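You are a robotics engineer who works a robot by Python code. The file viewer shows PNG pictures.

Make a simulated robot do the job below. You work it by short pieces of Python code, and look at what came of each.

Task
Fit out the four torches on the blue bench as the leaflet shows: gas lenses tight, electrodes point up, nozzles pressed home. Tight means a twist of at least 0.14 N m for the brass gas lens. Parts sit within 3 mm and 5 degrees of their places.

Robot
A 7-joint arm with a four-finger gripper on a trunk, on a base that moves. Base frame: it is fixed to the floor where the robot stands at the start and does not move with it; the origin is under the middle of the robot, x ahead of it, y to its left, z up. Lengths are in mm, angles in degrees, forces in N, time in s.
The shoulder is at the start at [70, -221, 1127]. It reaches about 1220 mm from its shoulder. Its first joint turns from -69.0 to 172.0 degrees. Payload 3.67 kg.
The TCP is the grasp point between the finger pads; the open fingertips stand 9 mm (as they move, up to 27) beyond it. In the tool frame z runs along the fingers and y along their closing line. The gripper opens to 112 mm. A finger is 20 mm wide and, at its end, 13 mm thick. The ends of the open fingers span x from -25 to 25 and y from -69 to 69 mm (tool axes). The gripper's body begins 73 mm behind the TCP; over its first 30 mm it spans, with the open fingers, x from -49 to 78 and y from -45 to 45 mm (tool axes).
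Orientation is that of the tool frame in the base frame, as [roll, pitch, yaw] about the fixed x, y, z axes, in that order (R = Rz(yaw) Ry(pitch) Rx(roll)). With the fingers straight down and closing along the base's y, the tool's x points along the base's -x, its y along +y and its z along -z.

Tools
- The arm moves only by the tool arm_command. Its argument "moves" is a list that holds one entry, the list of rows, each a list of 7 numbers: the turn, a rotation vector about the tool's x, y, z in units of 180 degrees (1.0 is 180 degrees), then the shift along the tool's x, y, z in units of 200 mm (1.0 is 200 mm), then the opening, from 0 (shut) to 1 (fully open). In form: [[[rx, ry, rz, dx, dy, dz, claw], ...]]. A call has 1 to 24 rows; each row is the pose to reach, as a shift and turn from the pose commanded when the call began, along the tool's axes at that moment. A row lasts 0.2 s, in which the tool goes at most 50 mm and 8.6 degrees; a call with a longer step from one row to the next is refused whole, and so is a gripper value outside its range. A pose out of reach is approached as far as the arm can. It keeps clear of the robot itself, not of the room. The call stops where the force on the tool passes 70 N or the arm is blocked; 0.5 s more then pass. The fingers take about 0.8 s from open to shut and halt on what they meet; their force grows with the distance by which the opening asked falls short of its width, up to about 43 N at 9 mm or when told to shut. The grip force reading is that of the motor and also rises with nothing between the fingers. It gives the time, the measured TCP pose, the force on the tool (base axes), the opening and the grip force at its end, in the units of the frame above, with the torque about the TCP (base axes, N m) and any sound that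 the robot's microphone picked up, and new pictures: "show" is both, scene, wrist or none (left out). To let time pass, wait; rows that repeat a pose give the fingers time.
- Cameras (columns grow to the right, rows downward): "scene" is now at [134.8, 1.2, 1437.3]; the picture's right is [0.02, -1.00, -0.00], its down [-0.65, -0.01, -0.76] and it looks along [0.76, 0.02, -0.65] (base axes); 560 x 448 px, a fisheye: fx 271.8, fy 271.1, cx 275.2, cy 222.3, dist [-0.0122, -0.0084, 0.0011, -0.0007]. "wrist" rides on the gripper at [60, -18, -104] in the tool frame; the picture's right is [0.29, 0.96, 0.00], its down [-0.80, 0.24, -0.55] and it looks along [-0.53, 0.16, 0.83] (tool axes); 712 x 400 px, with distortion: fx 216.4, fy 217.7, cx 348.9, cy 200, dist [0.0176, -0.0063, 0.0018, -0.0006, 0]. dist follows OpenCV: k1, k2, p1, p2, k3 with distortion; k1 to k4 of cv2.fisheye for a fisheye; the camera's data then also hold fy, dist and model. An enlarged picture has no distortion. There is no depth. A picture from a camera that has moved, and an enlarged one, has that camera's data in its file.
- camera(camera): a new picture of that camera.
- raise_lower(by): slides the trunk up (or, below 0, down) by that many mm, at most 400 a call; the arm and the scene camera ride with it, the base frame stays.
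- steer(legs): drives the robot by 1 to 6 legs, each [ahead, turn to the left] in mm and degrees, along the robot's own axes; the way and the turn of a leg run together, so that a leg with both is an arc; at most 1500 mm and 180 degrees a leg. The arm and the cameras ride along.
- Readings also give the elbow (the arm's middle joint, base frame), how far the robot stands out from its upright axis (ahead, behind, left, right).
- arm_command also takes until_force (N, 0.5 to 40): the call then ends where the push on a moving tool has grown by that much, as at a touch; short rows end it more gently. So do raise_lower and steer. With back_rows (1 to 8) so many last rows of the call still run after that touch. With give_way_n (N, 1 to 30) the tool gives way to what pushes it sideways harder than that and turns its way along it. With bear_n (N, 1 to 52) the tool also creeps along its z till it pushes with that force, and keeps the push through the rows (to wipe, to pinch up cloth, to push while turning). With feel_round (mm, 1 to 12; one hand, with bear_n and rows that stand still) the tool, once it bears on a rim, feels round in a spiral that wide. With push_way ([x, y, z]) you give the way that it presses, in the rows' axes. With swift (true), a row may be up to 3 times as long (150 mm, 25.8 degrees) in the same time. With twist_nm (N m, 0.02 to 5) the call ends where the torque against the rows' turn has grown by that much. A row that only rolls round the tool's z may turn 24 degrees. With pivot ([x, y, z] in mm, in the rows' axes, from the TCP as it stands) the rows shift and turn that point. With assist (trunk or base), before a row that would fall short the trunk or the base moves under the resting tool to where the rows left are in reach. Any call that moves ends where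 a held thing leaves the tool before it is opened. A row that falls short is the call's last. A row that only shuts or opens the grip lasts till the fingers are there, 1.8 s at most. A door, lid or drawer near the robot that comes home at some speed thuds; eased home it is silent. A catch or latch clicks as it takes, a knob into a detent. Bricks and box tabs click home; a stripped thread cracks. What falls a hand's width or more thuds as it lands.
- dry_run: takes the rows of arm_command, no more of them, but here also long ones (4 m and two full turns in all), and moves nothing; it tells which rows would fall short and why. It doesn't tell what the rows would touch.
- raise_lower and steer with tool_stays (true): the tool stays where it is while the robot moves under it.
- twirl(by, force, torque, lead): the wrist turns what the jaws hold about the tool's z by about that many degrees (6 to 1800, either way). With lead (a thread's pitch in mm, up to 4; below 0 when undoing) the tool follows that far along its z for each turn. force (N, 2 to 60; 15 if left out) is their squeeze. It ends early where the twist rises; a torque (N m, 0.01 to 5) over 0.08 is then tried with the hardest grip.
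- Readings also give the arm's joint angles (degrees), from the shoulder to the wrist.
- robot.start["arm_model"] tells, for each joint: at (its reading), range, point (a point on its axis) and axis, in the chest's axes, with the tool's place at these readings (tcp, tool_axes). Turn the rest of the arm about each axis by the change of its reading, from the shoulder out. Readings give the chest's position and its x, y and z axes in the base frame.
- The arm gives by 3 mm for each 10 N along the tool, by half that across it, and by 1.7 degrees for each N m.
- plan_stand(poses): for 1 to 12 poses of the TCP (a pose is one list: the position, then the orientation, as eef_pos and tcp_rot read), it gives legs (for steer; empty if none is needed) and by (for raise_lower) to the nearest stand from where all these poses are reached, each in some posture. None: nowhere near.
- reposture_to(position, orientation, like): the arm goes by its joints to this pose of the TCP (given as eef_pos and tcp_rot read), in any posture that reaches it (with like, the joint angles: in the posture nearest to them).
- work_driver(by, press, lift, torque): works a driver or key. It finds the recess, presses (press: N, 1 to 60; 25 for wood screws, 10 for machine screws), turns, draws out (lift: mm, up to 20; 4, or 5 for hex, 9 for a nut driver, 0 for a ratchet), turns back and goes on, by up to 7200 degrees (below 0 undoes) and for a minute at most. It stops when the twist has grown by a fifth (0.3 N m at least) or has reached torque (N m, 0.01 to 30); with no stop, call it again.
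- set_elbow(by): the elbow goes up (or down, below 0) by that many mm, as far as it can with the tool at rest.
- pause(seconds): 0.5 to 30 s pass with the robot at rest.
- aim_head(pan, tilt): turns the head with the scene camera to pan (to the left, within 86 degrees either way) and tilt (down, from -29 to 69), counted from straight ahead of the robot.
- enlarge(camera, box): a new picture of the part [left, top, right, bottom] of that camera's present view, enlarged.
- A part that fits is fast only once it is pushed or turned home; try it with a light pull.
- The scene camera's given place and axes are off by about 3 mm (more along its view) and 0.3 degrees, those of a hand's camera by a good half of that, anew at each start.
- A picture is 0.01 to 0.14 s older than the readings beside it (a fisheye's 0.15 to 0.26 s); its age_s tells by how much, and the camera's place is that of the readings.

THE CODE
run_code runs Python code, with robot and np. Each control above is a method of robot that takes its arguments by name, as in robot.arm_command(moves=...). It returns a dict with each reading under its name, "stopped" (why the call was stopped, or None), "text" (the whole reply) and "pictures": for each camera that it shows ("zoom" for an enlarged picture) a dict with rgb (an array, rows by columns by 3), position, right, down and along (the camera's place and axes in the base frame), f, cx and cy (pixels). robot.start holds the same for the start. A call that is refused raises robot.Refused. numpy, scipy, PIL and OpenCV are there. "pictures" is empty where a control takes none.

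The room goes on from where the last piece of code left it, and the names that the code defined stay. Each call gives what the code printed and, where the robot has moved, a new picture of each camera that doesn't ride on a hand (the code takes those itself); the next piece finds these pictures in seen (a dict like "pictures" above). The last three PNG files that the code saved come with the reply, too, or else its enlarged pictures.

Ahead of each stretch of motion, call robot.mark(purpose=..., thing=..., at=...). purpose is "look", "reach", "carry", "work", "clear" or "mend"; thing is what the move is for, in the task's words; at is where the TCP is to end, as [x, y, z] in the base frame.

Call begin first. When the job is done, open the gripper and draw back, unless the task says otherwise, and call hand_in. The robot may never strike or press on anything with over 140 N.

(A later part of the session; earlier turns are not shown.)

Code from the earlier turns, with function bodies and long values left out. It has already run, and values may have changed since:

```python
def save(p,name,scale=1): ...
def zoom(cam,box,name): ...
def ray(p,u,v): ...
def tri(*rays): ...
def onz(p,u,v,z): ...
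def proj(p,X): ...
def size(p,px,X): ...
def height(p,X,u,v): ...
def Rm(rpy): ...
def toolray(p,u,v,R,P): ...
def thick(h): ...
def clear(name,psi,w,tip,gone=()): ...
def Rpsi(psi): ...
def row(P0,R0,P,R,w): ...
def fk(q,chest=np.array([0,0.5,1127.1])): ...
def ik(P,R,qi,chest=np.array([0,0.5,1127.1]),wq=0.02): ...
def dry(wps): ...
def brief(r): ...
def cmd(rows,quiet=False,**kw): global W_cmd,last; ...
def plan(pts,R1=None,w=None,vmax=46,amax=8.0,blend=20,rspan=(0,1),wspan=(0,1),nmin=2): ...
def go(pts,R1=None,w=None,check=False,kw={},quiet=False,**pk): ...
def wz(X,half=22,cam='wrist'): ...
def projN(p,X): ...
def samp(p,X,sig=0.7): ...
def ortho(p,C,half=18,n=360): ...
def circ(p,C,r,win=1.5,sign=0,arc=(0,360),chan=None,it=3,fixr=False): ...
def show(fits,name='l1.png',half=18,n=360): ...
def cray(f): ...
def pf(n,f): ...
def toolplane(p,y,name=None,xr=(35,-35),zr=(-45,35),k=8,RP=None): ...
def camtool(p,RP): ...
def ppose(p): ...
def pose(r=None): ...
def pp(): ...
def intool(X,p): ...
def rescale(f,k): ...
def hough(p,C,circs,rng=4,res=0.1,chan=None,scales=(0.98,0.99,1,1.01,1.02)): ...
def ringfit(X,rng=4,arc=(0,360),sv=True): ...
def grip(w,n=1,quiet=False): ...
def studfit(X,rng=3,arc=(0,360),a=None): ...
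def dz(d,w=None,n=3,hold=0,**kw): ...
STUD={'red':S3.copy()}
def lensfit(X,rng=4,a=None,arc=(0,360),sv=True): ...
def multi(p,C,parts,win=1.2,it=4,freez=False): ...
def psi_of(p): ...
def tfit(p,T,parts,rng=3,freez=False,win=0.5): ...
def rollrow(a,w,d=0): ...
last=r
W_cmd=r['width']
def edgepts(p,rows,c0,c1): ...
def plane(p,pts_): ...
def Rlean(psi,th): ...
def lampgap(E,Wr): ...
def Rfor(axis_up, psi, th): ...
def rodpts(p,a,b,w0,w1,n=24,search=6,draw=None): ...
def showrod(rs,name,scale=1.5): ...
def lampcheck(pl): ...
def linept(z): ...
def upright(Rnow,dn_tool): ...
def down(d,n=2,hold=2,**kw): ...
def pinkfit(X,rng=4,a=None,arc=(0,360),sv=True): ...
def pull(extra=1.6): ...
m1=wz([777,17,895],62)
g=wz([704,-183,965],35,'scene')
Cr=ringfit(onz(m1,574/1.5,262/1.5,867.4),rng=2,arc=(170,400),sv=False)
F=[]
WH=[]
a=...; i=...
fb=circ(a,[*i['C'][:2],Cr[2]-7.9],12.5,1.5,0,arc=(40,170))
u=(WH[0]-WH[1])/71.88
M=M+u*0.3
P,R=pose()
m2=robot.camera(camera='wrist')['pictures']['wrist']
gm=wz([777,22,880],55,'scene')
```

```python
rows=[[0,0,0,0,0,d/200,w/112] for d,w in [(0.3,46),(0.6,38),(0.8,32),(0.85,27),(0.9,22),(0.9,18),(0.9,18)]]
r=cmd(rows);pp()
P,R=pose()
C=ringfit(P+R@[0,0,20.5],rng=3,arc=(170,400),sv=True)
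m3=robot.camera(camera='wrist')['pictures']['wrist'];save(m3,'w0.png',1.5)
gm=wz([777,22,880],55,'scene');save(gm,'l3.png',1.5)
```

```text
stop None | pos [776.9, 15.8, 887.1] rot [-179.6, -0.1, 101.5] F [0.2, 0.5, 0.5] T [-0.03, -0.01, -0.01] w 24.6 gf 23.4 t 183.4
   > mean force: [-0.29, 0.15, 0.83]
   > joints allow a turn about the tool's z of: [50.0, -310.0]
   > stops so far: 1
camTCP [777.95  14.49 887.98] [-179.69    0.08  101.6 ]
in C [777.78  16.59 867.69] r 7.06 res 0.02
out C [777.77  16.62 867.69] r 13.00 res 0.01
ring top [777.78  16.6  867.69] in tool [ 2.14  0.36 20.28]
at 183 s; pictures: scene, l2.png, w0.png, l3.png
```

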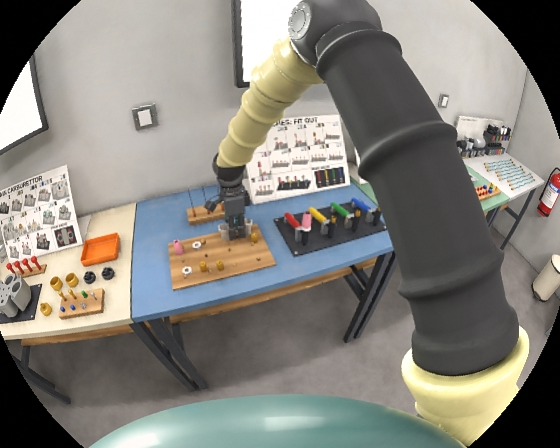

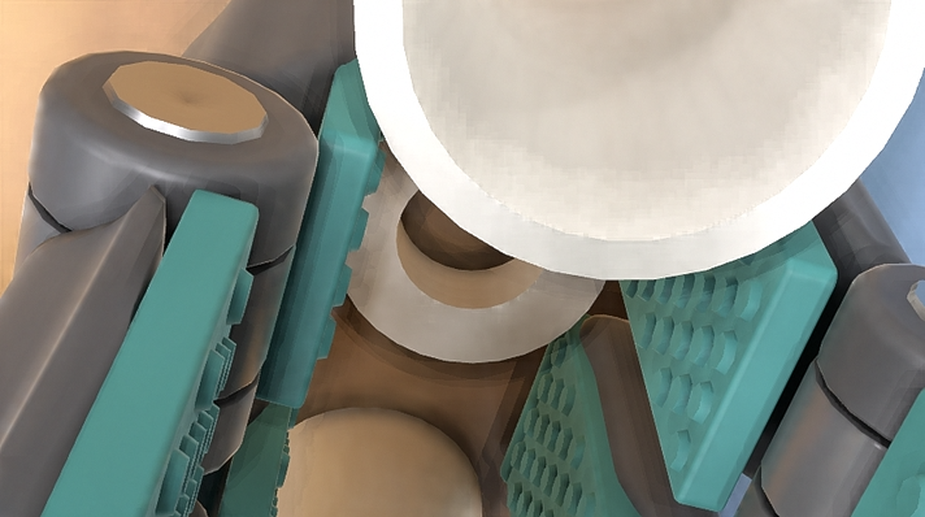

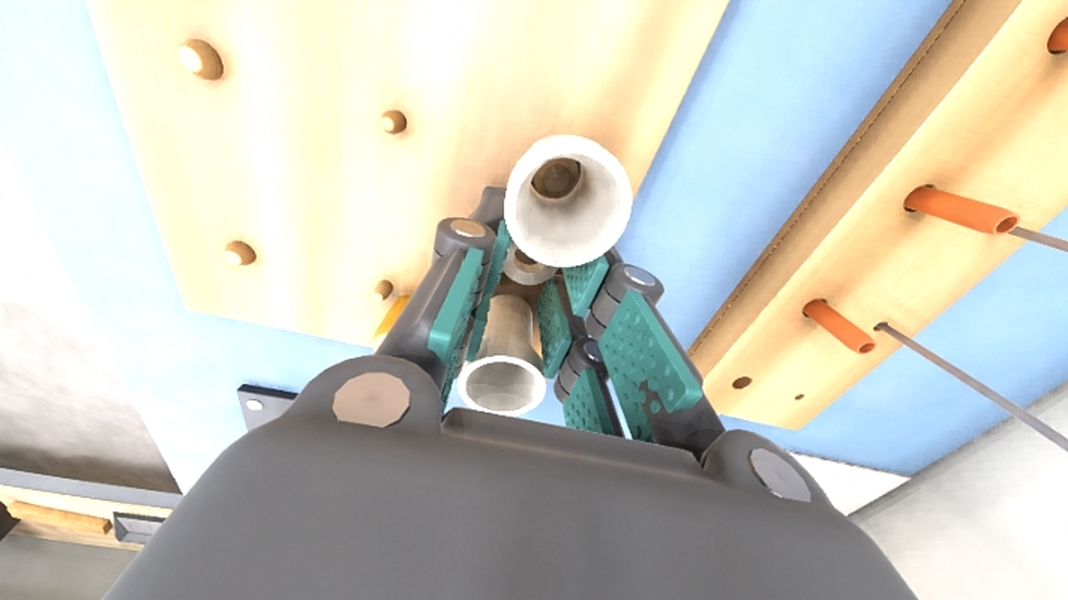

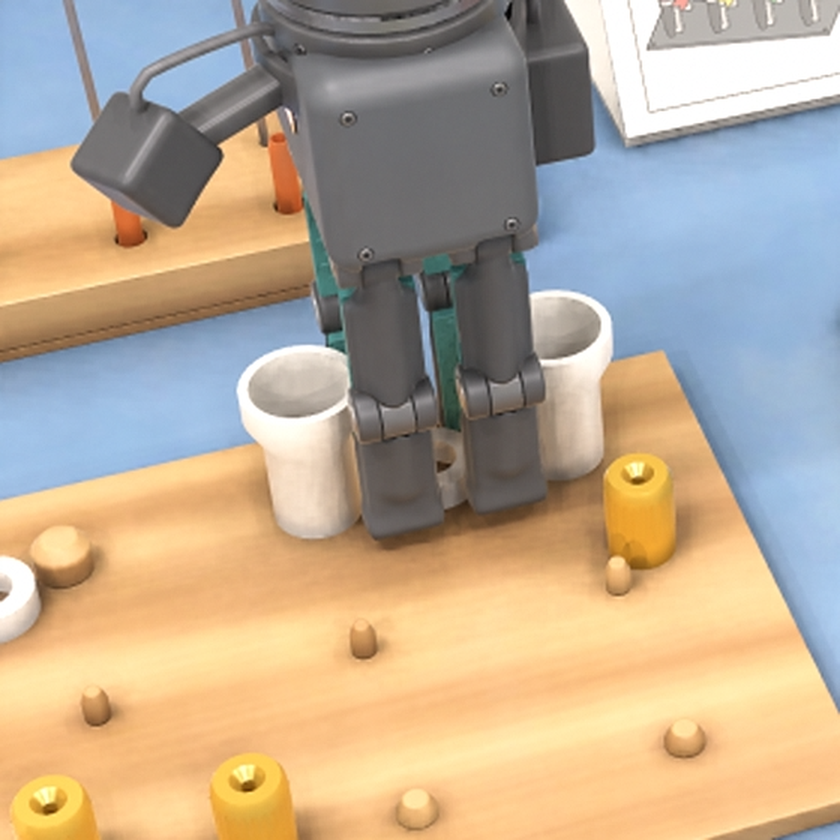

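```python
robot.mark(purpose='carry',thing='white ring onto the yellow torch',at=[720,-276,958])
P,R=pose()
r=go([P+[0,0,12]],None,vmax=8);pp()
P,R=pose()
def whitefit(X,rng=3,a=None,arc=(0,360),quiet=False):
    a=a or wz(X,26);C,sc=hough(a,X,[(14.12,1),(16.95,-1)],rng,res=0.12,scales=(0.97,0.985,1,1.015,1.03))
    i=circ(a,C,14.12*sc,0.6,1,arc=arc);o=circ(a,i['C'],16.95*sc,0.6,-1,arc=arc)
    k=31.07/(i['r']+o['r']);i=rescale(i,k);o=rescale(o,k);C=(i['C']+o['C'])/2
    print('white top',C,'in tool',intool(C,a),'res %.2f %.2f r %.2f'%(i['res'],o['res'],i['r']))
    if not quiet: show([[i,o]],half=22)
    return C
W2=[whitefit(x,quiet=True) for x in WH]
C=ringfit(P+R@[2,0,20.3],rng=3,arc=(170,400),sv=True)
if max(abs(a[2]-905.5) for a in W2)<3:
    YEL=np.array([719.9,-276.5,945.3]);R=Rpsi(102)
    r=go([P+[0,0,62],[765,-110,1035],[735,-230,1040],YEL+[0,0,84]],R,blend=22,vmax=44,check=True);pp()
    P,R=pose();C=ringfit(P+R@[2,0,20.3],rng=3,sv=False);tr=R.T@(C-P)
    st=wz(YEL,22);save(st,'l2.png',1.5)
    gm=wz([777,22,880],55,'scene');save(gm,'l3.png',1)
```

```text
stop None | pos [776.5, 15.7, 898.7] rot [-179.7, -0.1, 101.7] F [0.1, 0.4, 0.0] T [-0.02, -0.03, 0.02] w 24.6 gf 23.3 t 184.3
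   > joints allow a turn about the tool's z of: [50.0, -310.0]
   > stops so far: 1
camTCP [778.02  15.09 898.72] [-179.8    -0.11  101.65]
white top [770.54  50.99 905.16] in tool [36.68 -0.1  -6.37] res 0.01 0.02 r 14.13
white top [786.05 -21.91 903.66] in tool [-37.85   0.38  -5.02] res 0.08 0.07 r 14.13
in C [777.94  17.15 878.19] r 7.07 res 0.02
out C [777.97  17.16 878.19] r 12.99 res 0.02
ring top [777.95  17.16 878.19] in tool [ 2.    0.42 20.53]
stop None | pos [718.1, -275.6, 1030.2] rot [-179.9, -0.2, 102.1] F [1.2, 0.6, -0.1] T [-0.02, 0.0, 0.0] w 24.6 gf 23.0 t 187.0
   > joints allow a turn about the tool's z of: [120.0, -300.0]
   > stops so far: 1
camTCP [ 719.88 -276.83 1029.87] [-179.96   -0.11  102.04]
in C [ 719.79 -274.66 1009.56] r 7.08 res 0.01
out C [ 719.8  -274.66 1009.56] r 12.98 res 0.02
ring top [ 719.79 -274.66 1009.56] in tool [ 2.1   0.39 20.31]
at 187 s; pictures: scene, l1.png, l2.png, l3.png
```

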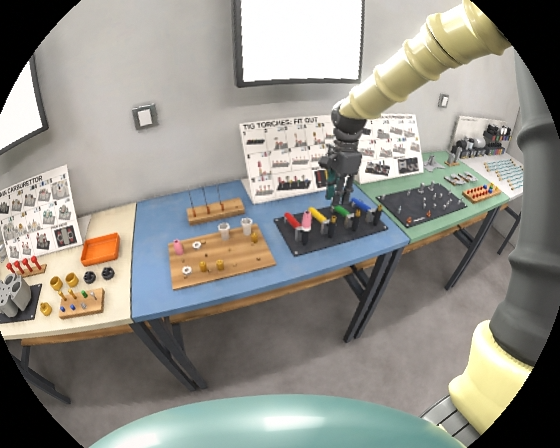

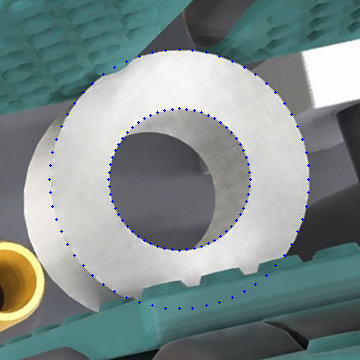

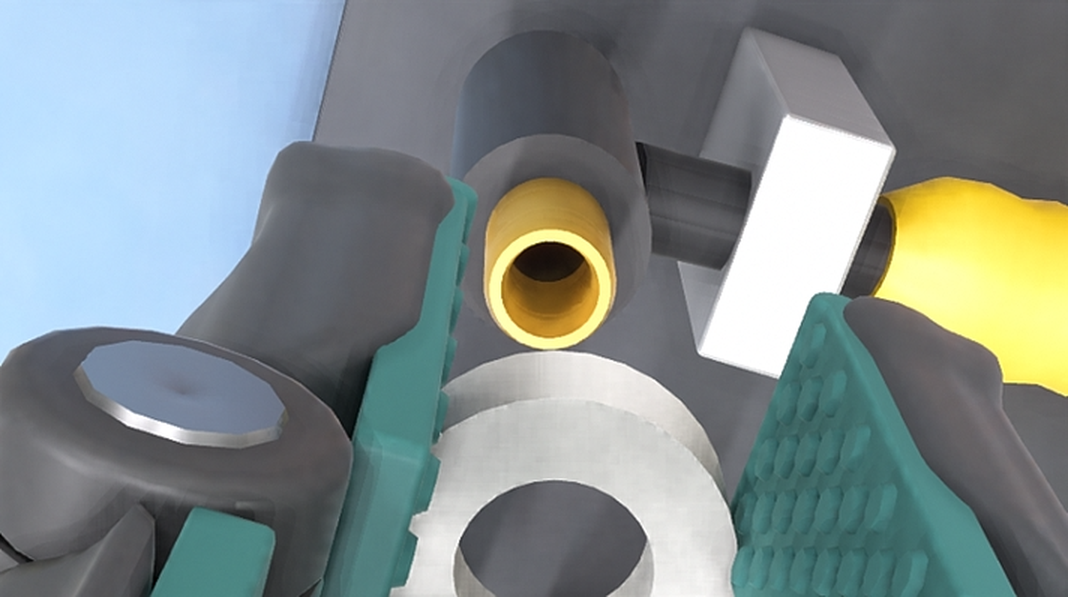

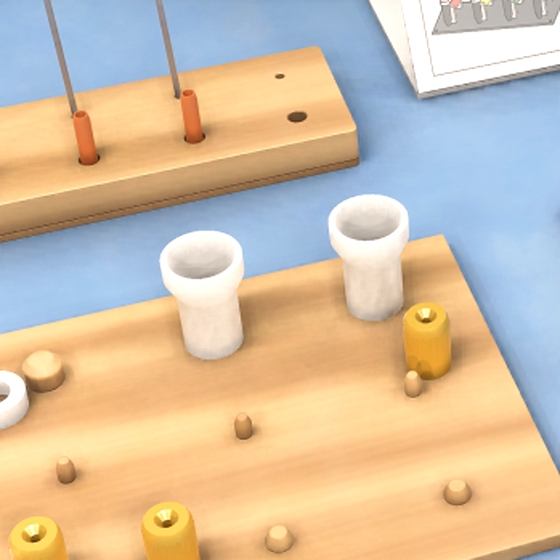

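```python
def cur(): return robot.camera(camera='wrist')['pictures']['wrist']
def place_ring(name,tr,psi,X):
    S=studfit(X,rng=4.5);STUD[name]=S.copy()
    assert abs(S[2]-945.3)<3
    R=Rpsi(psi);pt=np.array(tr)+[0,0,7.9]
    go([S-R@pt+[0,0,20],S-R@pt+[0,0,3]],R,vmax=25,blend=6,quiet=True)
    P,R=pose();a=wz(P+R@(pt+[0,0,3]),16)
    S2,fs=tfit(a,pt+[0,0,3],[(0,6.03,(120,235),-1,[1,0,-1])],rng=2)
    show([fs],half=14,name='l2.png')
    e=np.linalg.norm((intool(S2,a)-pt)[:2]);print('offset',e)
    if e>1.9: return False
    R=Rpsi(psi)
    r=go([S2-R@pt+[0,0,1],S2-R@pt-[0,0,17.5]],R,vmax=5,blend=1,kw=dict(until_force=4))
    P,R=pose();S3=studfit(P+R@(pt-[0,0,15.1]),rng=3);d=pt[2]-(R.T@(S3-P))[2];print('ring foot below stud top',d)
    return d>14.2
ok=place_ring('yel',tr,102,YEL)
```

```text
in C [ 721.02 -275.37  944.32] r 4.84 res 0.02
out C [ 720.99 -275.35  944.32] r 6.02 res 0.02
stud top [ 721.01 -275.36  944.32] in tool [ 1.04  1.48 85.56]
multi [ 719.88 -276.66  944.46] tool [ 1.12  0.03 31.21] res 0.012
offset 1.0503658363794128
stop stopped in row 5: the force on the tool changed by as much as was asked; the commanded pose now lies on the row's line, as far along as the tool got | pos [719.3, -276.6, 963.4] rot [-179.9, -0.1, 102.2] F [-0.7, 1.1, 0.1] T [0.0, 0.02, 0.01] w 24.6 gf 23.4 t 189.9
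   > joints allow a turn about the tool's z of: [120.0, -300.0]
   > stops so far: 1
   > stopped in row 5: the force on the tool changed by as much as was asked; the commanded pose now lies on the row's line, as far along as the tool got
in C [ 718.92 -274.96  945.41] r 4.86 res 0.01
out C [ 718.92 -274.96  945.41] r 6.00 res 0.01
stud top [ 718.92 -274.96  945.41] in tool [ 2.68  0.11 19.49]
ring foot below stud top 8.725888724121301
at 190 s; pictures: scene, l2.png, l1.png
```

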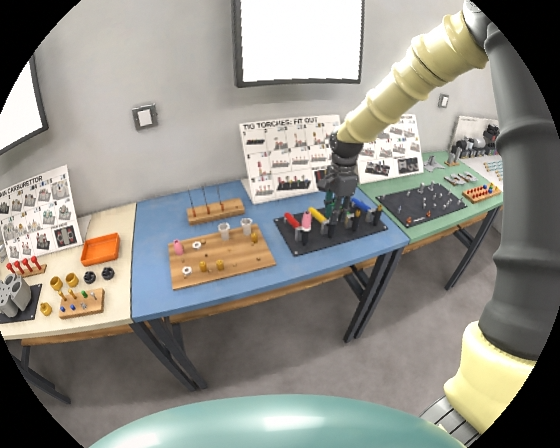

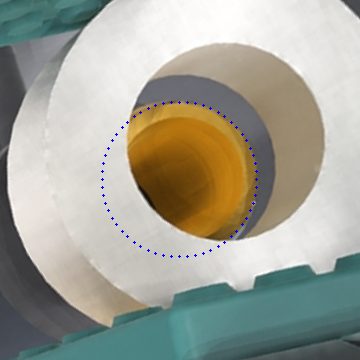

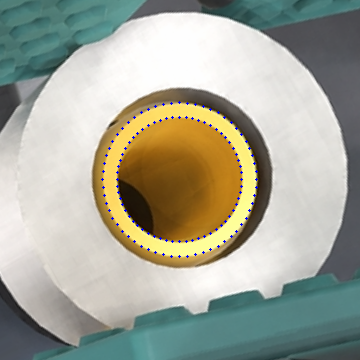

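```python
def finish_ring(tr):
    P,R=pose();pt=np.array(tr)+[0,0,7.9]
    S3=studfit(P+R@[pt[0],pt[1],945.3*0+P[2]-945.3],rng=3);t=R.T@(S3-P);rem=15.1-(pt[2]-t[2]);dx,dy=(t-pt)[:2]
    n=max(2,int(np.ceil((rem+2)/4)));rows=[[0,0,0,dx/200,dy/200,(rem+2)*(i+1)/n/200,W_cmd/112] for i in range(n)]
    r=cmd(rows+[rows[-1]],until_force=10)
    P,R=pose();S3=studfit(P+R@(pt-[0,0,15.1]),rng=3);d=pt[2]-(R.T@(S3-P))[2];print('ring foot below stud top',d);return d>14.3
ok=finish_ring(tr)
```

```text
in C [ 718.93 -274.96  945.4 ] r 4.86 res 0.01
out C [ 718.92 -274.95  945.4 ] r 6.00 res 0.01
stud top [ 718.93 -274.96  945.4 ] in tool [ 2.68  0.11 19.5 ]
stop None | pos [719.2, -276.0, 957.3] rot [180.0, 0.0, 102.2] F [1.4, -0.7, 3.4] T [0.02, 0.02, 0.0] w 24.6 gf 23.1 t 190.8
   > joints allow a turn about the tool's z of: [120.0, -300.0]
   > stops so far: 1
in C [ 720.32 -274.14  944.01] r 4.86 res 0.01
out C [ 720.31 -274.15  944.01] r 6.00 res 0.01
stud top [ 720.31 -274.14  944.01] in tool [ 2.24  0.89 13.14]
ring foot below stud top 15.073372324696653
at 191 s; pictures: scene, l1.png
```

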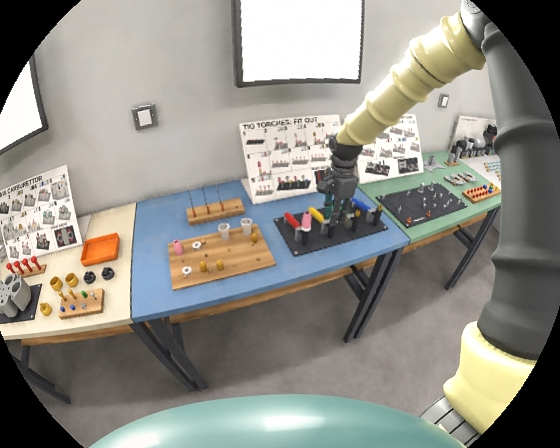

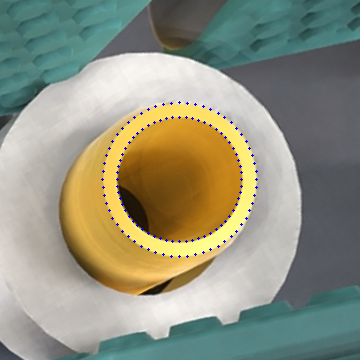

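```python
def pick_ring(X,psi,w=33):
    Cr=ringfit(X,rng=4.5);assert abs(Cr[2]-867.5)<3
    R=Rpsi(psi)
    go([Cr+[0,0,34],Cr+[0,0,20.8]],R,w,vmax=18,blend=6,kw=dict(until_force=8))
    P,R=pose();C=ringfit(P+R@[0,0,20.8],rng=3);t=R.T@(C-P)
    if not(abs(t[0])<2.2 and abs(t[1])<2.2 and 19<t[2]<22.3): return None
    grip(16);P,R=pose();C=ringfit(P+R@[0,0,t[2]],rng=2.5);return R.T@(C-P)
robot.mark(purpose='clear',thing='white ring on the yellow torch',at=[720,-276,1030])
grip(33,quiet=True)
robot.mark(purpose='reach',thing='white ring for the green torch',at=[740.7,141.2,888])
P,R=pose()
r=go([P+[0,0,84],[728,-150,1042],[740.7,141.2,975],[740.7,141.2,938]],Rpsi(129),33,blend=26,rspan=(0.15,0.85),check=True);pp()
P,R=pose();a=wz([740.7,141.2,867],34);save(a,'l3.png',1.3)
Cr=ringfit([740.7,141.2,867.4],rng=4.5,sv=False)
X=onz(a,*proj(a,Cr+[15,-18.5,0]),867);C_,sc=hough(a,[X[0],X[1],867.5],[(4.5,0)],2.5,scales=(0.85,0.92,1,1.08));print('peg',C_,sc,np.degrees(np.arctan2(*(Cr-C_)[1::-1])))
```

```text
stop None | pos [740.5, 140.8, 937.7] rot [-179.8, 0.0, 128.8] F [0.0, -0.6, 0.2] T [0.02, 0.01, 0.0] w 33.1 gf 0.1 t 194.8
   > joints allow a turn about the tool's z of: [20.0, -290.0]
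   > stops so far: 1
camTCP [741.19 141.63 937.94] [-179.95    0.06  128.87]
in C [740.33 141.31 867.7 ] r 7.05 res 0.01
out C [740.34 141.31 867.7 ] r 13.01 res 0.01
ring top [740.34 141.31 867.7 ] in tool [ 0.35 -0.8  70.24]
peg [756.72 121.9  867.5 ] 1.08 130.15726478223732
at 195 s; pictures: scene, l3.png, l1.png
```

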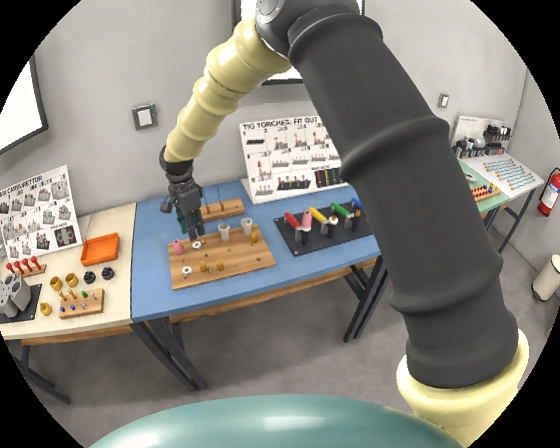

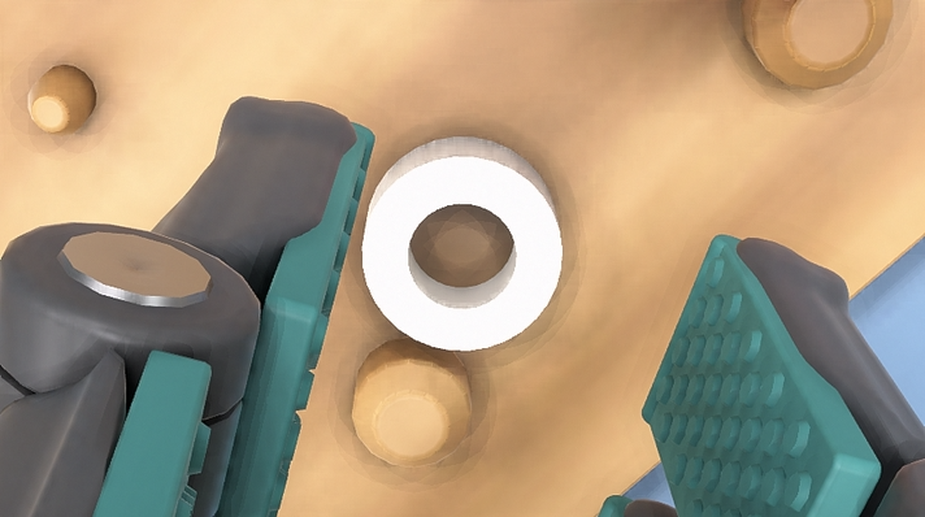

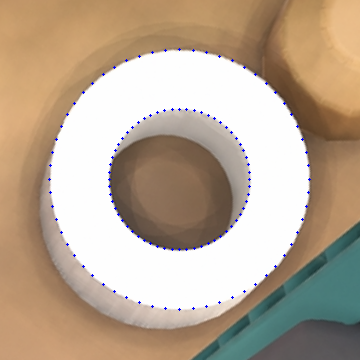

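```python
tr=pick_ring(Cr,130)
GRN=np.array([738.2,-364,945.3]);BLU=np.array([756.5,-452,945.3])
if tr is not None:
    robot.mark(purpose='carry',thing='white ring onto the green torch',at=[738,-364,958])
    P,R=pose();R=Rpsi(130)
    r=go([P+[0,0,65],[745,-110,1042],[740,-290,1042],GRN+[0,0,88]],R,blend=26,check=True);pp()
    P,R=pose();C=ringfit(P+R@tr,rng=2,sv=False);tr=R.T@(C-P)
    st=wz(GRN,22);save(st,'l2.png',1.5)
```

```text
in C [740.3  141.32 867.86] r 7.06 res 0.01
out C [740.31 141.32 867.86] r 13.00 res 0.01
ring top [740.31 141.32 867.86] in tool [ 0.38 -0.82 70.08]
stop None | pos [739.6, 141.5, 888.4] rot [-179.9, -0.2, 129.8] F [0.6, -0.7, -0.2] T [-0.02, 0.02, -0.01] w 33.1 gf 0.1 t 197.1
   > joints allow a turn about the tool's z of: [20.0, -290.0]
   > stops so far: 1
in C [740.03 141.11 867.56] r 7.07 res 0.02
out C [740.02 141.11 867.56] r 12.99 res 0.02
ring top [740.03 141.11 867.56] in tool [-0.14 -0.13 20.2 ]
stop None | pos [739.5, 141.7, 888.5] rot [-179.9, -0.2, 129.8] F [0.3, -0.2, -0.3] T [0.03, -0.01, -0.01] w 22.0 gf 21.2 t 197.9
   > mean force: [0.07, 0.0, 0.05]
   > joints allow a turn about the tool's z of: [20.0, -290.0]
   > stops so far: 1
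in C [740.26 141.17 867.34] r 7.08 res 0.01
out C [740.26 141.17 867.34] r 12.98 res 0.02
ring top [740.26 141.17 867.34] in tool [-0.44  0.04 20.43]
stop None | pos [740.9, -364.8, 1032.4] rot [-179.9, 0.0, 130.1] F [0.9, -0.2, -0.2] T [0.03, 0.01, 0.02] w 22.0 gf 21.0 t 201.5
   > joints allow a turn about the tool's z of: [160.0, -260.0]
   > stops so far: 1
camTCP [ 741.32 -365.22 1032.13] [179.99  -0.07 130.06]
in C [ 741.64 -365.53 1011.71] r 7.08 res 0.01
out C [ 741.65 -365.53 1011.71] r 12.98 res 0.02
ring top [ 741.65 -365.53 1011.71] in tool [-0.47  0.05 20.42]
at 202 s; pictures: scene, l1.png, l2.png
```

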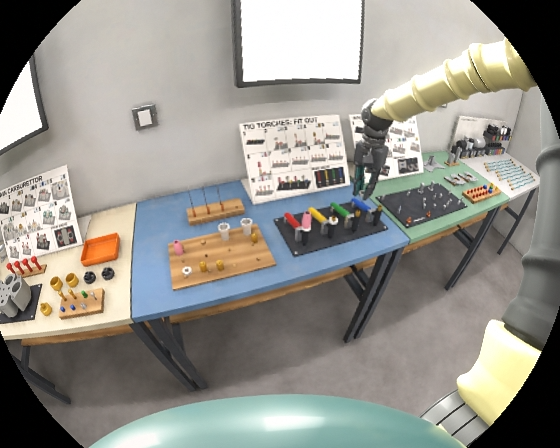

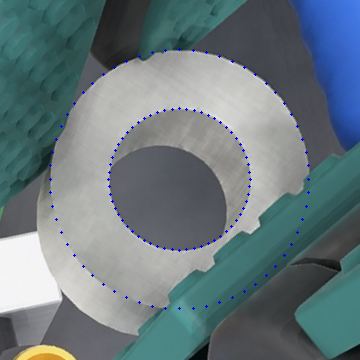

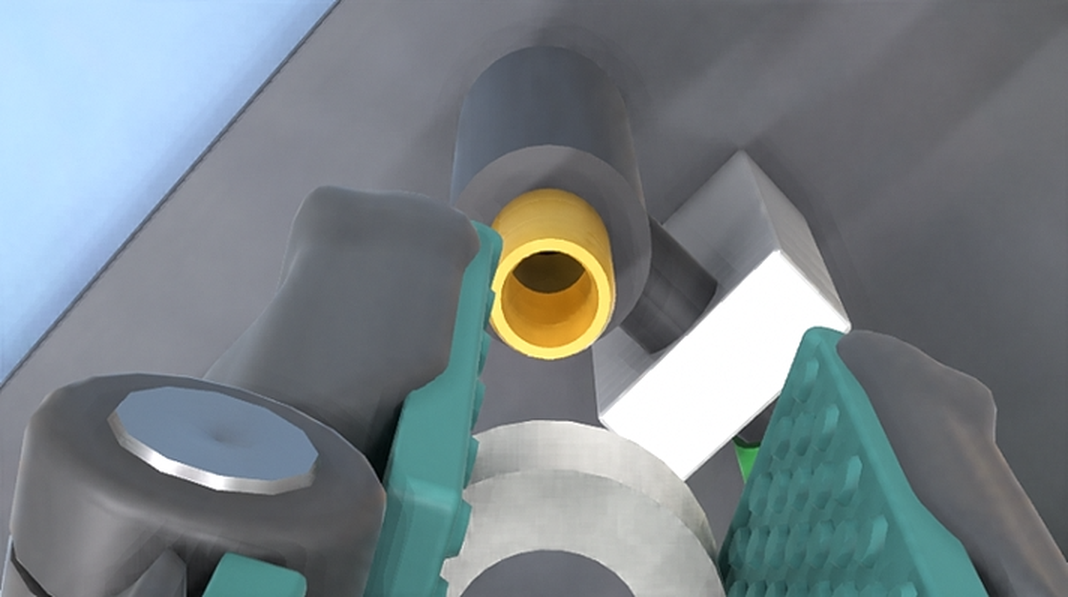

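```python
def place_ring(name,tr,psi,X):
    S=studfit(X,rng=4.5);STUD[name]=S.copy()
    assert abs(S[2]-945.3)<3
    R=Rpsi(psi);pt=np.array(tr)+[0,0,7.9]
    go([S-R@pt+[0,0,20],S-R@pt+[0,0,3]],R,vmax=25,blend=6,quiet=True)
    P,R=pose();a=wz(P+R@(pt+[0,0,3]),16)
    gap=(3+(P[2]-pt[2]-S[2])+(P[2]-pt[2]-945.2))/3;print('gap',gap)
    S2,fs=tfit(a,pt+[0,0,gap],[(0,6.03,(120,235),-1,[1,0,-1])],rng=2)
    show([fs],half=14,name='l2.png')
    t=intool(S2,a);e=np.linalg.norm((t-pt)[:2]);print('offset',e)
    if e>1.9: return False
    t[0]=pt[0]+0.75*(t[0]-pt[0]);S2=P+R@t
    R=Rpsi(psi)
    r=go([S2-R@pt+[0,0,1],S2-R@pt-[0,0,17.3]],R,vmax=5,blend=1,kw=dict(until_force=7))
    P,R=pose();S3=studfit(P+R@(pt-[0,0,15.1]),rng=3);d=pt[2]-(R.T@(S3-P))[2];print('ring foot below stud top',d)
    return d>14.4
ok=place_ring('grn',tr,130,GRN)
```

```text
in C [ 739.37 -362.92  944.51] r 4.84 res 0.01
out C [ 739.43 -362.87  944.51] r 6.02 res 0.06
stud top [ 739.4  -362.89  944.51] in tool [ 2.92  0.01 87.62]
gap 3.240544619801426
multi [ 738.01 -362.85  944.98] tool [-0.36  0.32 31.56] res 0.010
offset 0.28820152950627914
stop None | pos [738.4, -362.3, 958.3] rot [-179.9, 0.1, 130.1] F [0.0, -1.8, 4.5] T [0.01, 0.02, -0.01] w 22.0 gf 20.7 t 204.2
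   > joints allow a turn about the tool's z of: [170.0, -260.0]
   > stops so far: 1
in C [ 738.31 -363.91  944.98] r 4.86 res 0.01
out C [ 738.33 -363.92  944.98] r 6.00 res 0.03
stud top [ 738.32 -363.91  944.98] in tool [-0.64 -0.46 12.93]
ring foot below stud top 15.394131421827986
at 204 s; pictures: scene, l2.png, l1.png
```

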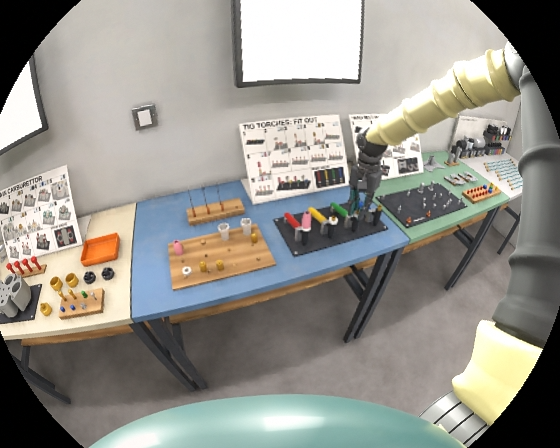

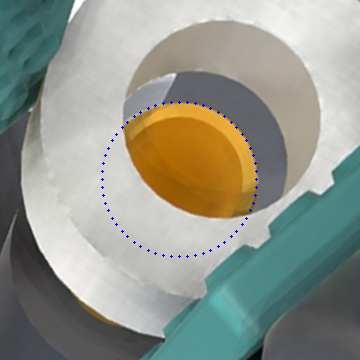

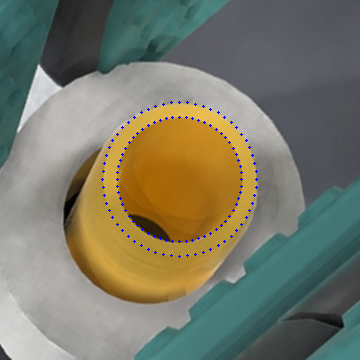

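```python
robot.mark(purpose='clear',thing='white ring on the green torch',at=[738,-364,1000])
grip(33,quiet=True)
robot.mark(purpose='reach',thing='white ring for the blue torch',at=[639.5,163,888])
P,R=pose()
r=go([P+[0,0,45],[722,-260,1042],[700,-140,1042],[639.5,163,975],[639.5,163,938]],Rpsi(172),33,blend=26,rspan=(0.1,0.85),check=True);pp();print(r['joint angles'])
P,R=pose();a=wz([639.5,163,867],34);save(a,'l3.png',1.3)
Cr=ringfit([639.5,163,867.4],rng=4.5,sv=False)
```

```text
stop None | pos [638.2, 164.2, 934.3] rot [180.0, 0.3, 171.8] F [-0.3, -0.7, 0.3] T [0.0, 0.02, -0.01] w 33.2 gf 0.2 t 209.0
   > joints allow a turn about the tool's z of: [40.0, -260.0]
   > stops so far: 1
camTCP [637.77 166.47 935.23] [179.98   0.3  171.88]
[137.4, -8.2, 39.2, 102.0, -30.7, -43.1, 66.7]
in C [638.5  165.83 866.91] r 7.06 res 0.01
out C [638.48 165.82 866.91] r 13.00 res 0.01
ring top [638.49 165.82 866.91] in tool [-0.45 -0.57 68.32]
at 209 s; pictures: scene, l3.png, l1.png
```

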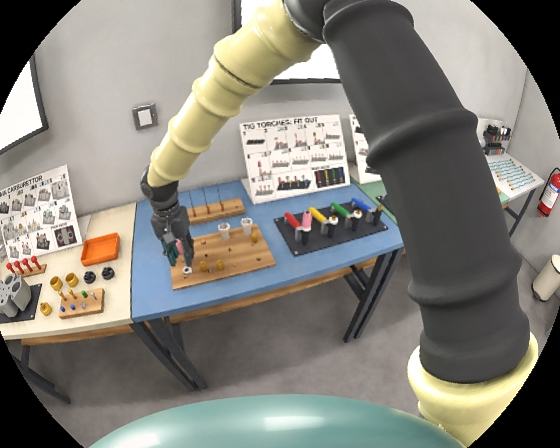

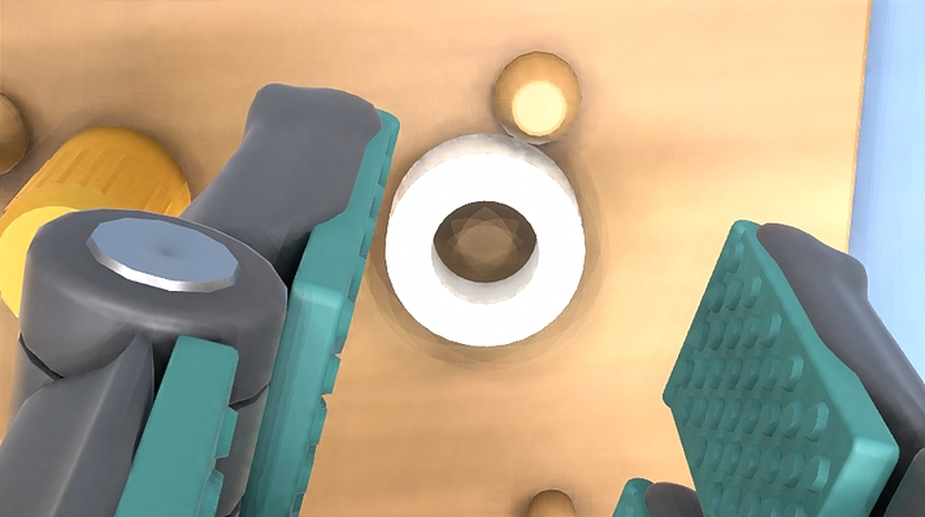

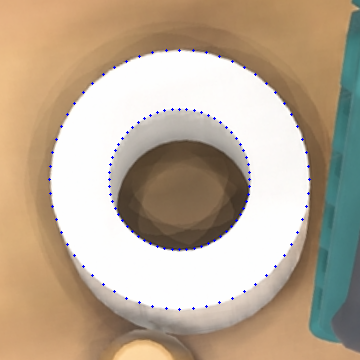

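```python
tr=pick_ring(Cr,172)
if tr is not None:
    robot.mark(purpose='carry',thing='white ring onto the blue torch',at=[756.5,-452,958])
    P,R=pose();R=Rpsi(115)
    r=go([P+[0,0,65],[690,-110,1042],[745,-380,1042],BLU+[0,0,88]],R,blend=26,rspan=(0.12,0.9),check=True);pp()
    P,R=pose();C=ringfit(P+R@tr,rng=2,sv=False);tr=R.T@(C-P)
    st=wz(BLU,22);save(st,'l2.png',1.5)
```

```text
in C [638.5  165.8  866.88] r 7.04 res 0.01
out C [638.5  165.82 866.88] r 13.02 res 0.01
ring top [638.5  165.81 866.88] in tool [-0.46 -0.58 68.34]
stop None | pos [639.6, 163.6, 889.3] rot [-179.9, -0.4, 171.9] F [0.3, -0.3, 1.1] T [-0.02, -0.01, -0.02] w 33.2 gf 0.0 t 211.3
   > joints allow a turn about the tool's z of: [30.0, -260.0]
   > stops so far: 1
in C [638.18 164.82 867.19] r 7.07 res 0.02
out C [638.15 164.81 867.19] r 12.99 res 0.02
ring top [638.16 164.82 867.19] in tool [ 0.9   0.01 21.32]
stop None | pos [639.1, 163.4, 889.8] rot [180.0, -0.4, 171.9] F [-0.2, 0.8, -0.5] T [0.0, 0.01, 0.0] w 23.0 gf 25.3 t 212.2
   > mean force: [0.1, -0.28, -0.27]
   > joints allow a turn about the tool's z of: [30.0, -260.0]
   > stops so far: 1
in C [638.66 164.95 869.84] r 7.15 res 0.04
out C [638.53 164.88 869.84] r 12.91 res 0.01
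ring top [638.59 164.92 869.84] in tool [ 0.32 -0.03 20.42]
stop None | pos [758.9, -455.2, 1031.2] rot [179.9, -0.1, 115.3] F [-0.1, -0.7, -0.7] T [0.0, 0.01, 0.01] w 23.0 gf 24.5 t 216.1
   > joints allow a turn about the tool's z of: [170.0, -260.0]
   > stops so far: 1
camTCP [ 759.55 -454.39 1032.73] [179.86  -0.02 115.39]
in C [ 759.59 -454.3  1011.75] r 7.07 res 0.01
out C [ 759.61 -454.29 1011.75] r 12.99 res 0.03
ring top [ 759.6  -454.29 1011.75] in tool [ 0.06  0.04 20.98]
at 216 s; pictures: scene, l1.png, l2.png
```

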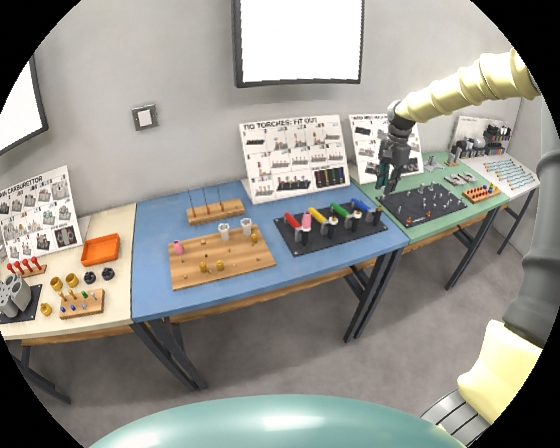

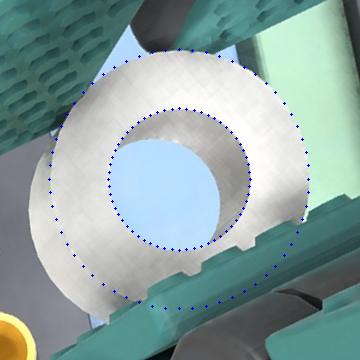

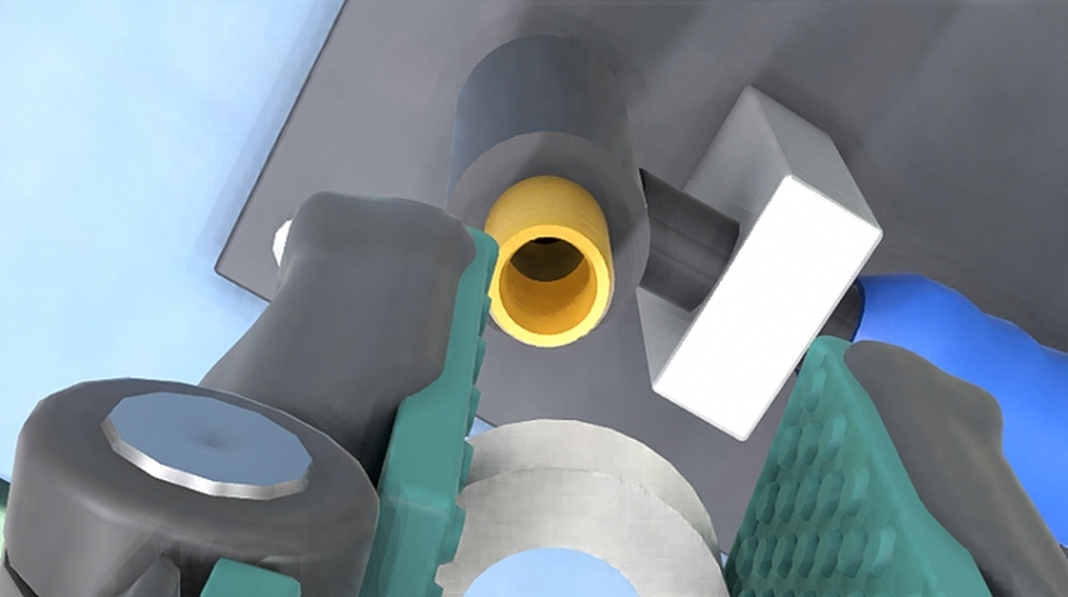

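```python
ok=place_ring('blu',tr,115,BLU+[0.5,1,0]);print(ok)
```

```text
in C [ 756.78 -450.34  945.13] r 4.83 res 0.03
out C [ 756.79 -450.34  945.13] r 6.03 res 0.03
stud top [ 756.78 -450.34  945.13] in tool [ 4.82 -0.97 87.6 ]
gap 1.997562838418465
multi [ 758.03 -451.36  944.67] tool [-0.11 -0.27 30.88] res 0.012
offset 0.3513250395616759
stop None | pos [755.8, -450.2, 958.1] rot [-179.6, -0.1, 114.9] F [-0.1, -1.3, 3.7] T [-0.04, -0.02, 0.01] w 23.0 gf 25.3 t 218.8
   > joints allow a turn about the tool's z of: [170.0, -260.0]
   > stops so far: 1
in C [ 756.71 -450.95  945.93] r 4.86 res 0.01
out C [ 756.74 -450.94  945.93] r 6.00 res 0.02
stud top [ 756.73 -450.95  945.93] in tool [-0.8   0.48 13.88]
ring foot below stud top 14.998750094495657
True
at 219 s; pictures: scene, l2.png, l1.png
```

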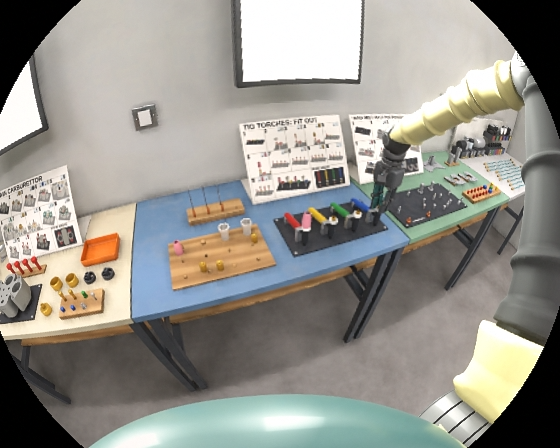

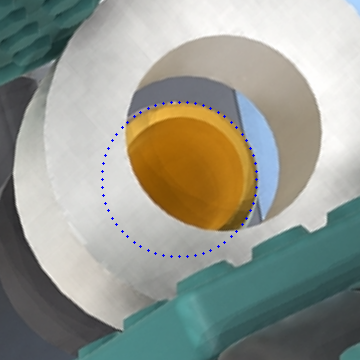

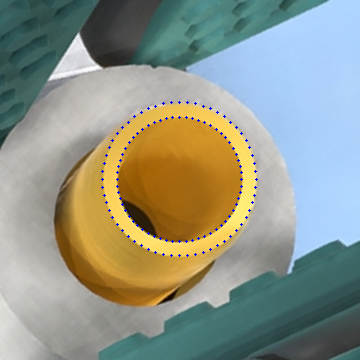

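```python
COL={3:np.array([898.3,56.8,901]),2:np.array([888.2,106.2,901]),1:np.array([878,155.6,901])}
def safego(path,R1,w=None,gmin=70,**pk):
    g=lampcheck(plan(path,R1,w,**pk));print('lamp gap',min(g))
    assert min(g)>gmin
    r=go(path,R1,w,check=True,**pk);assert r is not None and not r['stopped'];pp();return r
def colletfit(X,rng=4.5,arc=(0,360)):
    a=wz(X,16);C,sc=hough(a,X,[(2.52,1),(3.22,0)],rng,res=0.05,scales=(0.98,1,1.02))
    i=circ(a,C,2.52*sc,0.3,1,arc=arc);print('collet top',i['C'],'r %.3f res %.2f'%(i['r'],i['res']),'in tool',intool(i['C'],a));show([[i]],half=9);save(a,'l2.png',1.3)
    return i
robot.mark(purpose='clear',thing='white ring on the blue torch',at=[756.5,-451,995])
grip(31,quiet=True)
robot.mark(purpose='reach',thing='collet for the yellow torch',at=[891,44,915])
P,R=pose();R=Rpsi(60);H=COL[3]-R@[15,0,50]
r=safego([P+[0,0,40],[790,-200,1000],[835,-30,975],H],R,20,blend=24,rspan=(0.1,0.75),wspan=(0.2,0.8))
f=colletfit(COL[3])
g=wz([735,-360,935],90,'scene');save(g,'l3.png',1.4)
```

```text
lamp gap 99
stop None | pos [889.4, 44.0, 946.3] rot [179.8, 0.5, 59.9] F [-0.7, -0.2, 0.3] T [-0.02, -0.01, -0.01] w 20.1 gf 0.1 t 223.7
   > joints allow a turn about the tool's z of: [30.0, -340.0]
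   > stops so far: 1
camTCP [889.75  42.29 948.08] [179.86   0.59  60.  ]
collet top [896.47  57.13 901.  ] r 2.534 res 0.01 in tool [16.69 -1.71 46.9 ]
at 224 s; pictures: scene, l1.png, l2.png, l3.png
```

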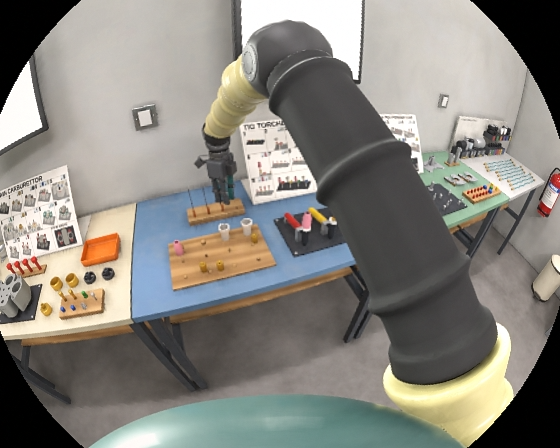

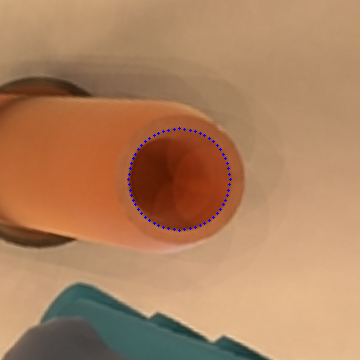

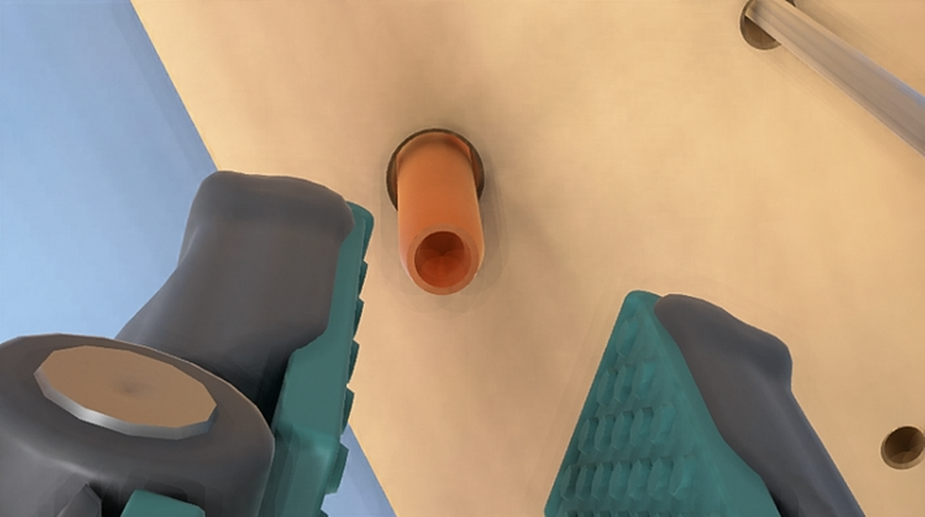

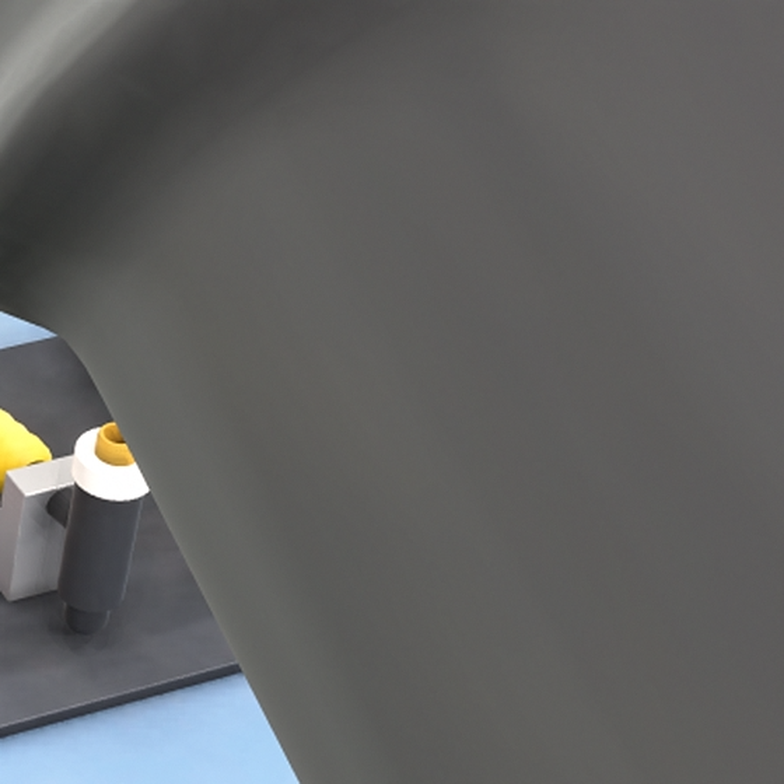

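```python
def pick_collet(f):
    Ct=rescale(f,(1+2.515/f['r'])/2)['C'];R=Rpsi(60)
    go([Ct-R@[15,0,30],Ct-R@[15,0,14]],R,17,vmax=20,blend=6)
    P,R=pose();f2=colletfit(P+R@[15,0,14],rng=3);C=rescale(f2,2.515/f2['r'])['C'];t=R.T@(C-P);print('top in tool',t)
    if not(abs(t[0]-15)<2.5 and abs(t[1])<1.6 and 11<t[2]<16.5): return None
    grip(0);assert 6.5<last['width']<9
    return np.array([t[0],0,(t[2]+14)/2])
def carry_collet(name,tc,mids):
    P,R=pose();R=Rpsi(60);H=STUD[name]-R@(tc+[0,0,44+24])
    safego([P+[0,0,52]]+mids+[H],R,blend=22)
    P,R=pose();a=wz(P+R@[15,0,66],22);save(a,'l2.png',1.5)
    S=studfit(P+R@[tc[0],0,P[2]-945.2],rng=5,arc=(-60,150),a=a)
    E,fe=tfit(a,tc+[0,0,42.5],[(0,3.85,(-20,80),0,None)],rng=1.2)
    show([fe],half=9,name='l3.png')
    return S,intool(E,a)
tc=pick_collet(f)
if tc is not None:
    robot.mark(purpose='carry',thing='collet into the yellow torch',at=[712,-290,975])
    S,te=carry_collet('yel',tc,[[830,-40,1000],[775,-200,1028]])
```

```text
stop None | pos [889.1, 47.5, 915.1] rot [179.9, 0.0, 60.0] F [-0.2, -0.4, -0.5] T [0.04, 0.02, -0.05] w 17.5 gf 0.1 t 224.8
   > joints allow a turn about the tool's z of: [40.0, -340.0]
   > stops so far: 1
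collet top [897.76  57.88 899.97] r 2.552 res 0.01 in tool [15.35 -0.12 14.  ]
top in tool [15.99 -0.41 12.31]
stop None | pos [889.4, 47.3, 915.1] rot [-179.8, -0.5, 59.9] F [0.6, -0.6, 0.2] T [0.0, -0.03, 0.03] w 7.9 gf 42.9 t 225.4
   > mean force: [-0.01, 0.07, 0.16]
   > joints allow a turn about the tool's z of: [40.0, -340.0]
   > stops so far: 1
lamp gap 85
stop None | pos [713.7, -285.7, 1024.6] rot [179.9, 0.0, 59.9] F [0.1, -0.8, 0.8] T [-0.02, 0.02, -0.01] w 7.9 gf 42.7 t 228.3
   > joints allow a turn about the tool's z of: [80.0, -340.0]
   > stops so far: 1
camTCP [ 715.25 -289.29 1024.19] [179.82  -0.07  59.94]
in C [ 720.39 -278.02  941.92] r 4.85 res 0.04
out C [ 720.41 -277.87  941.92] r 6.01 res 0.02
stud top [ 720.4  -277.94  941.92] in tool [12.3  -1.47 82.28]
multi [ 722.57 -276.17  968.56] tool [14.96 -0.4  55.65] res 0.012
at 228 s; pictures: scene, l2.png, l1.png, l3.png
```

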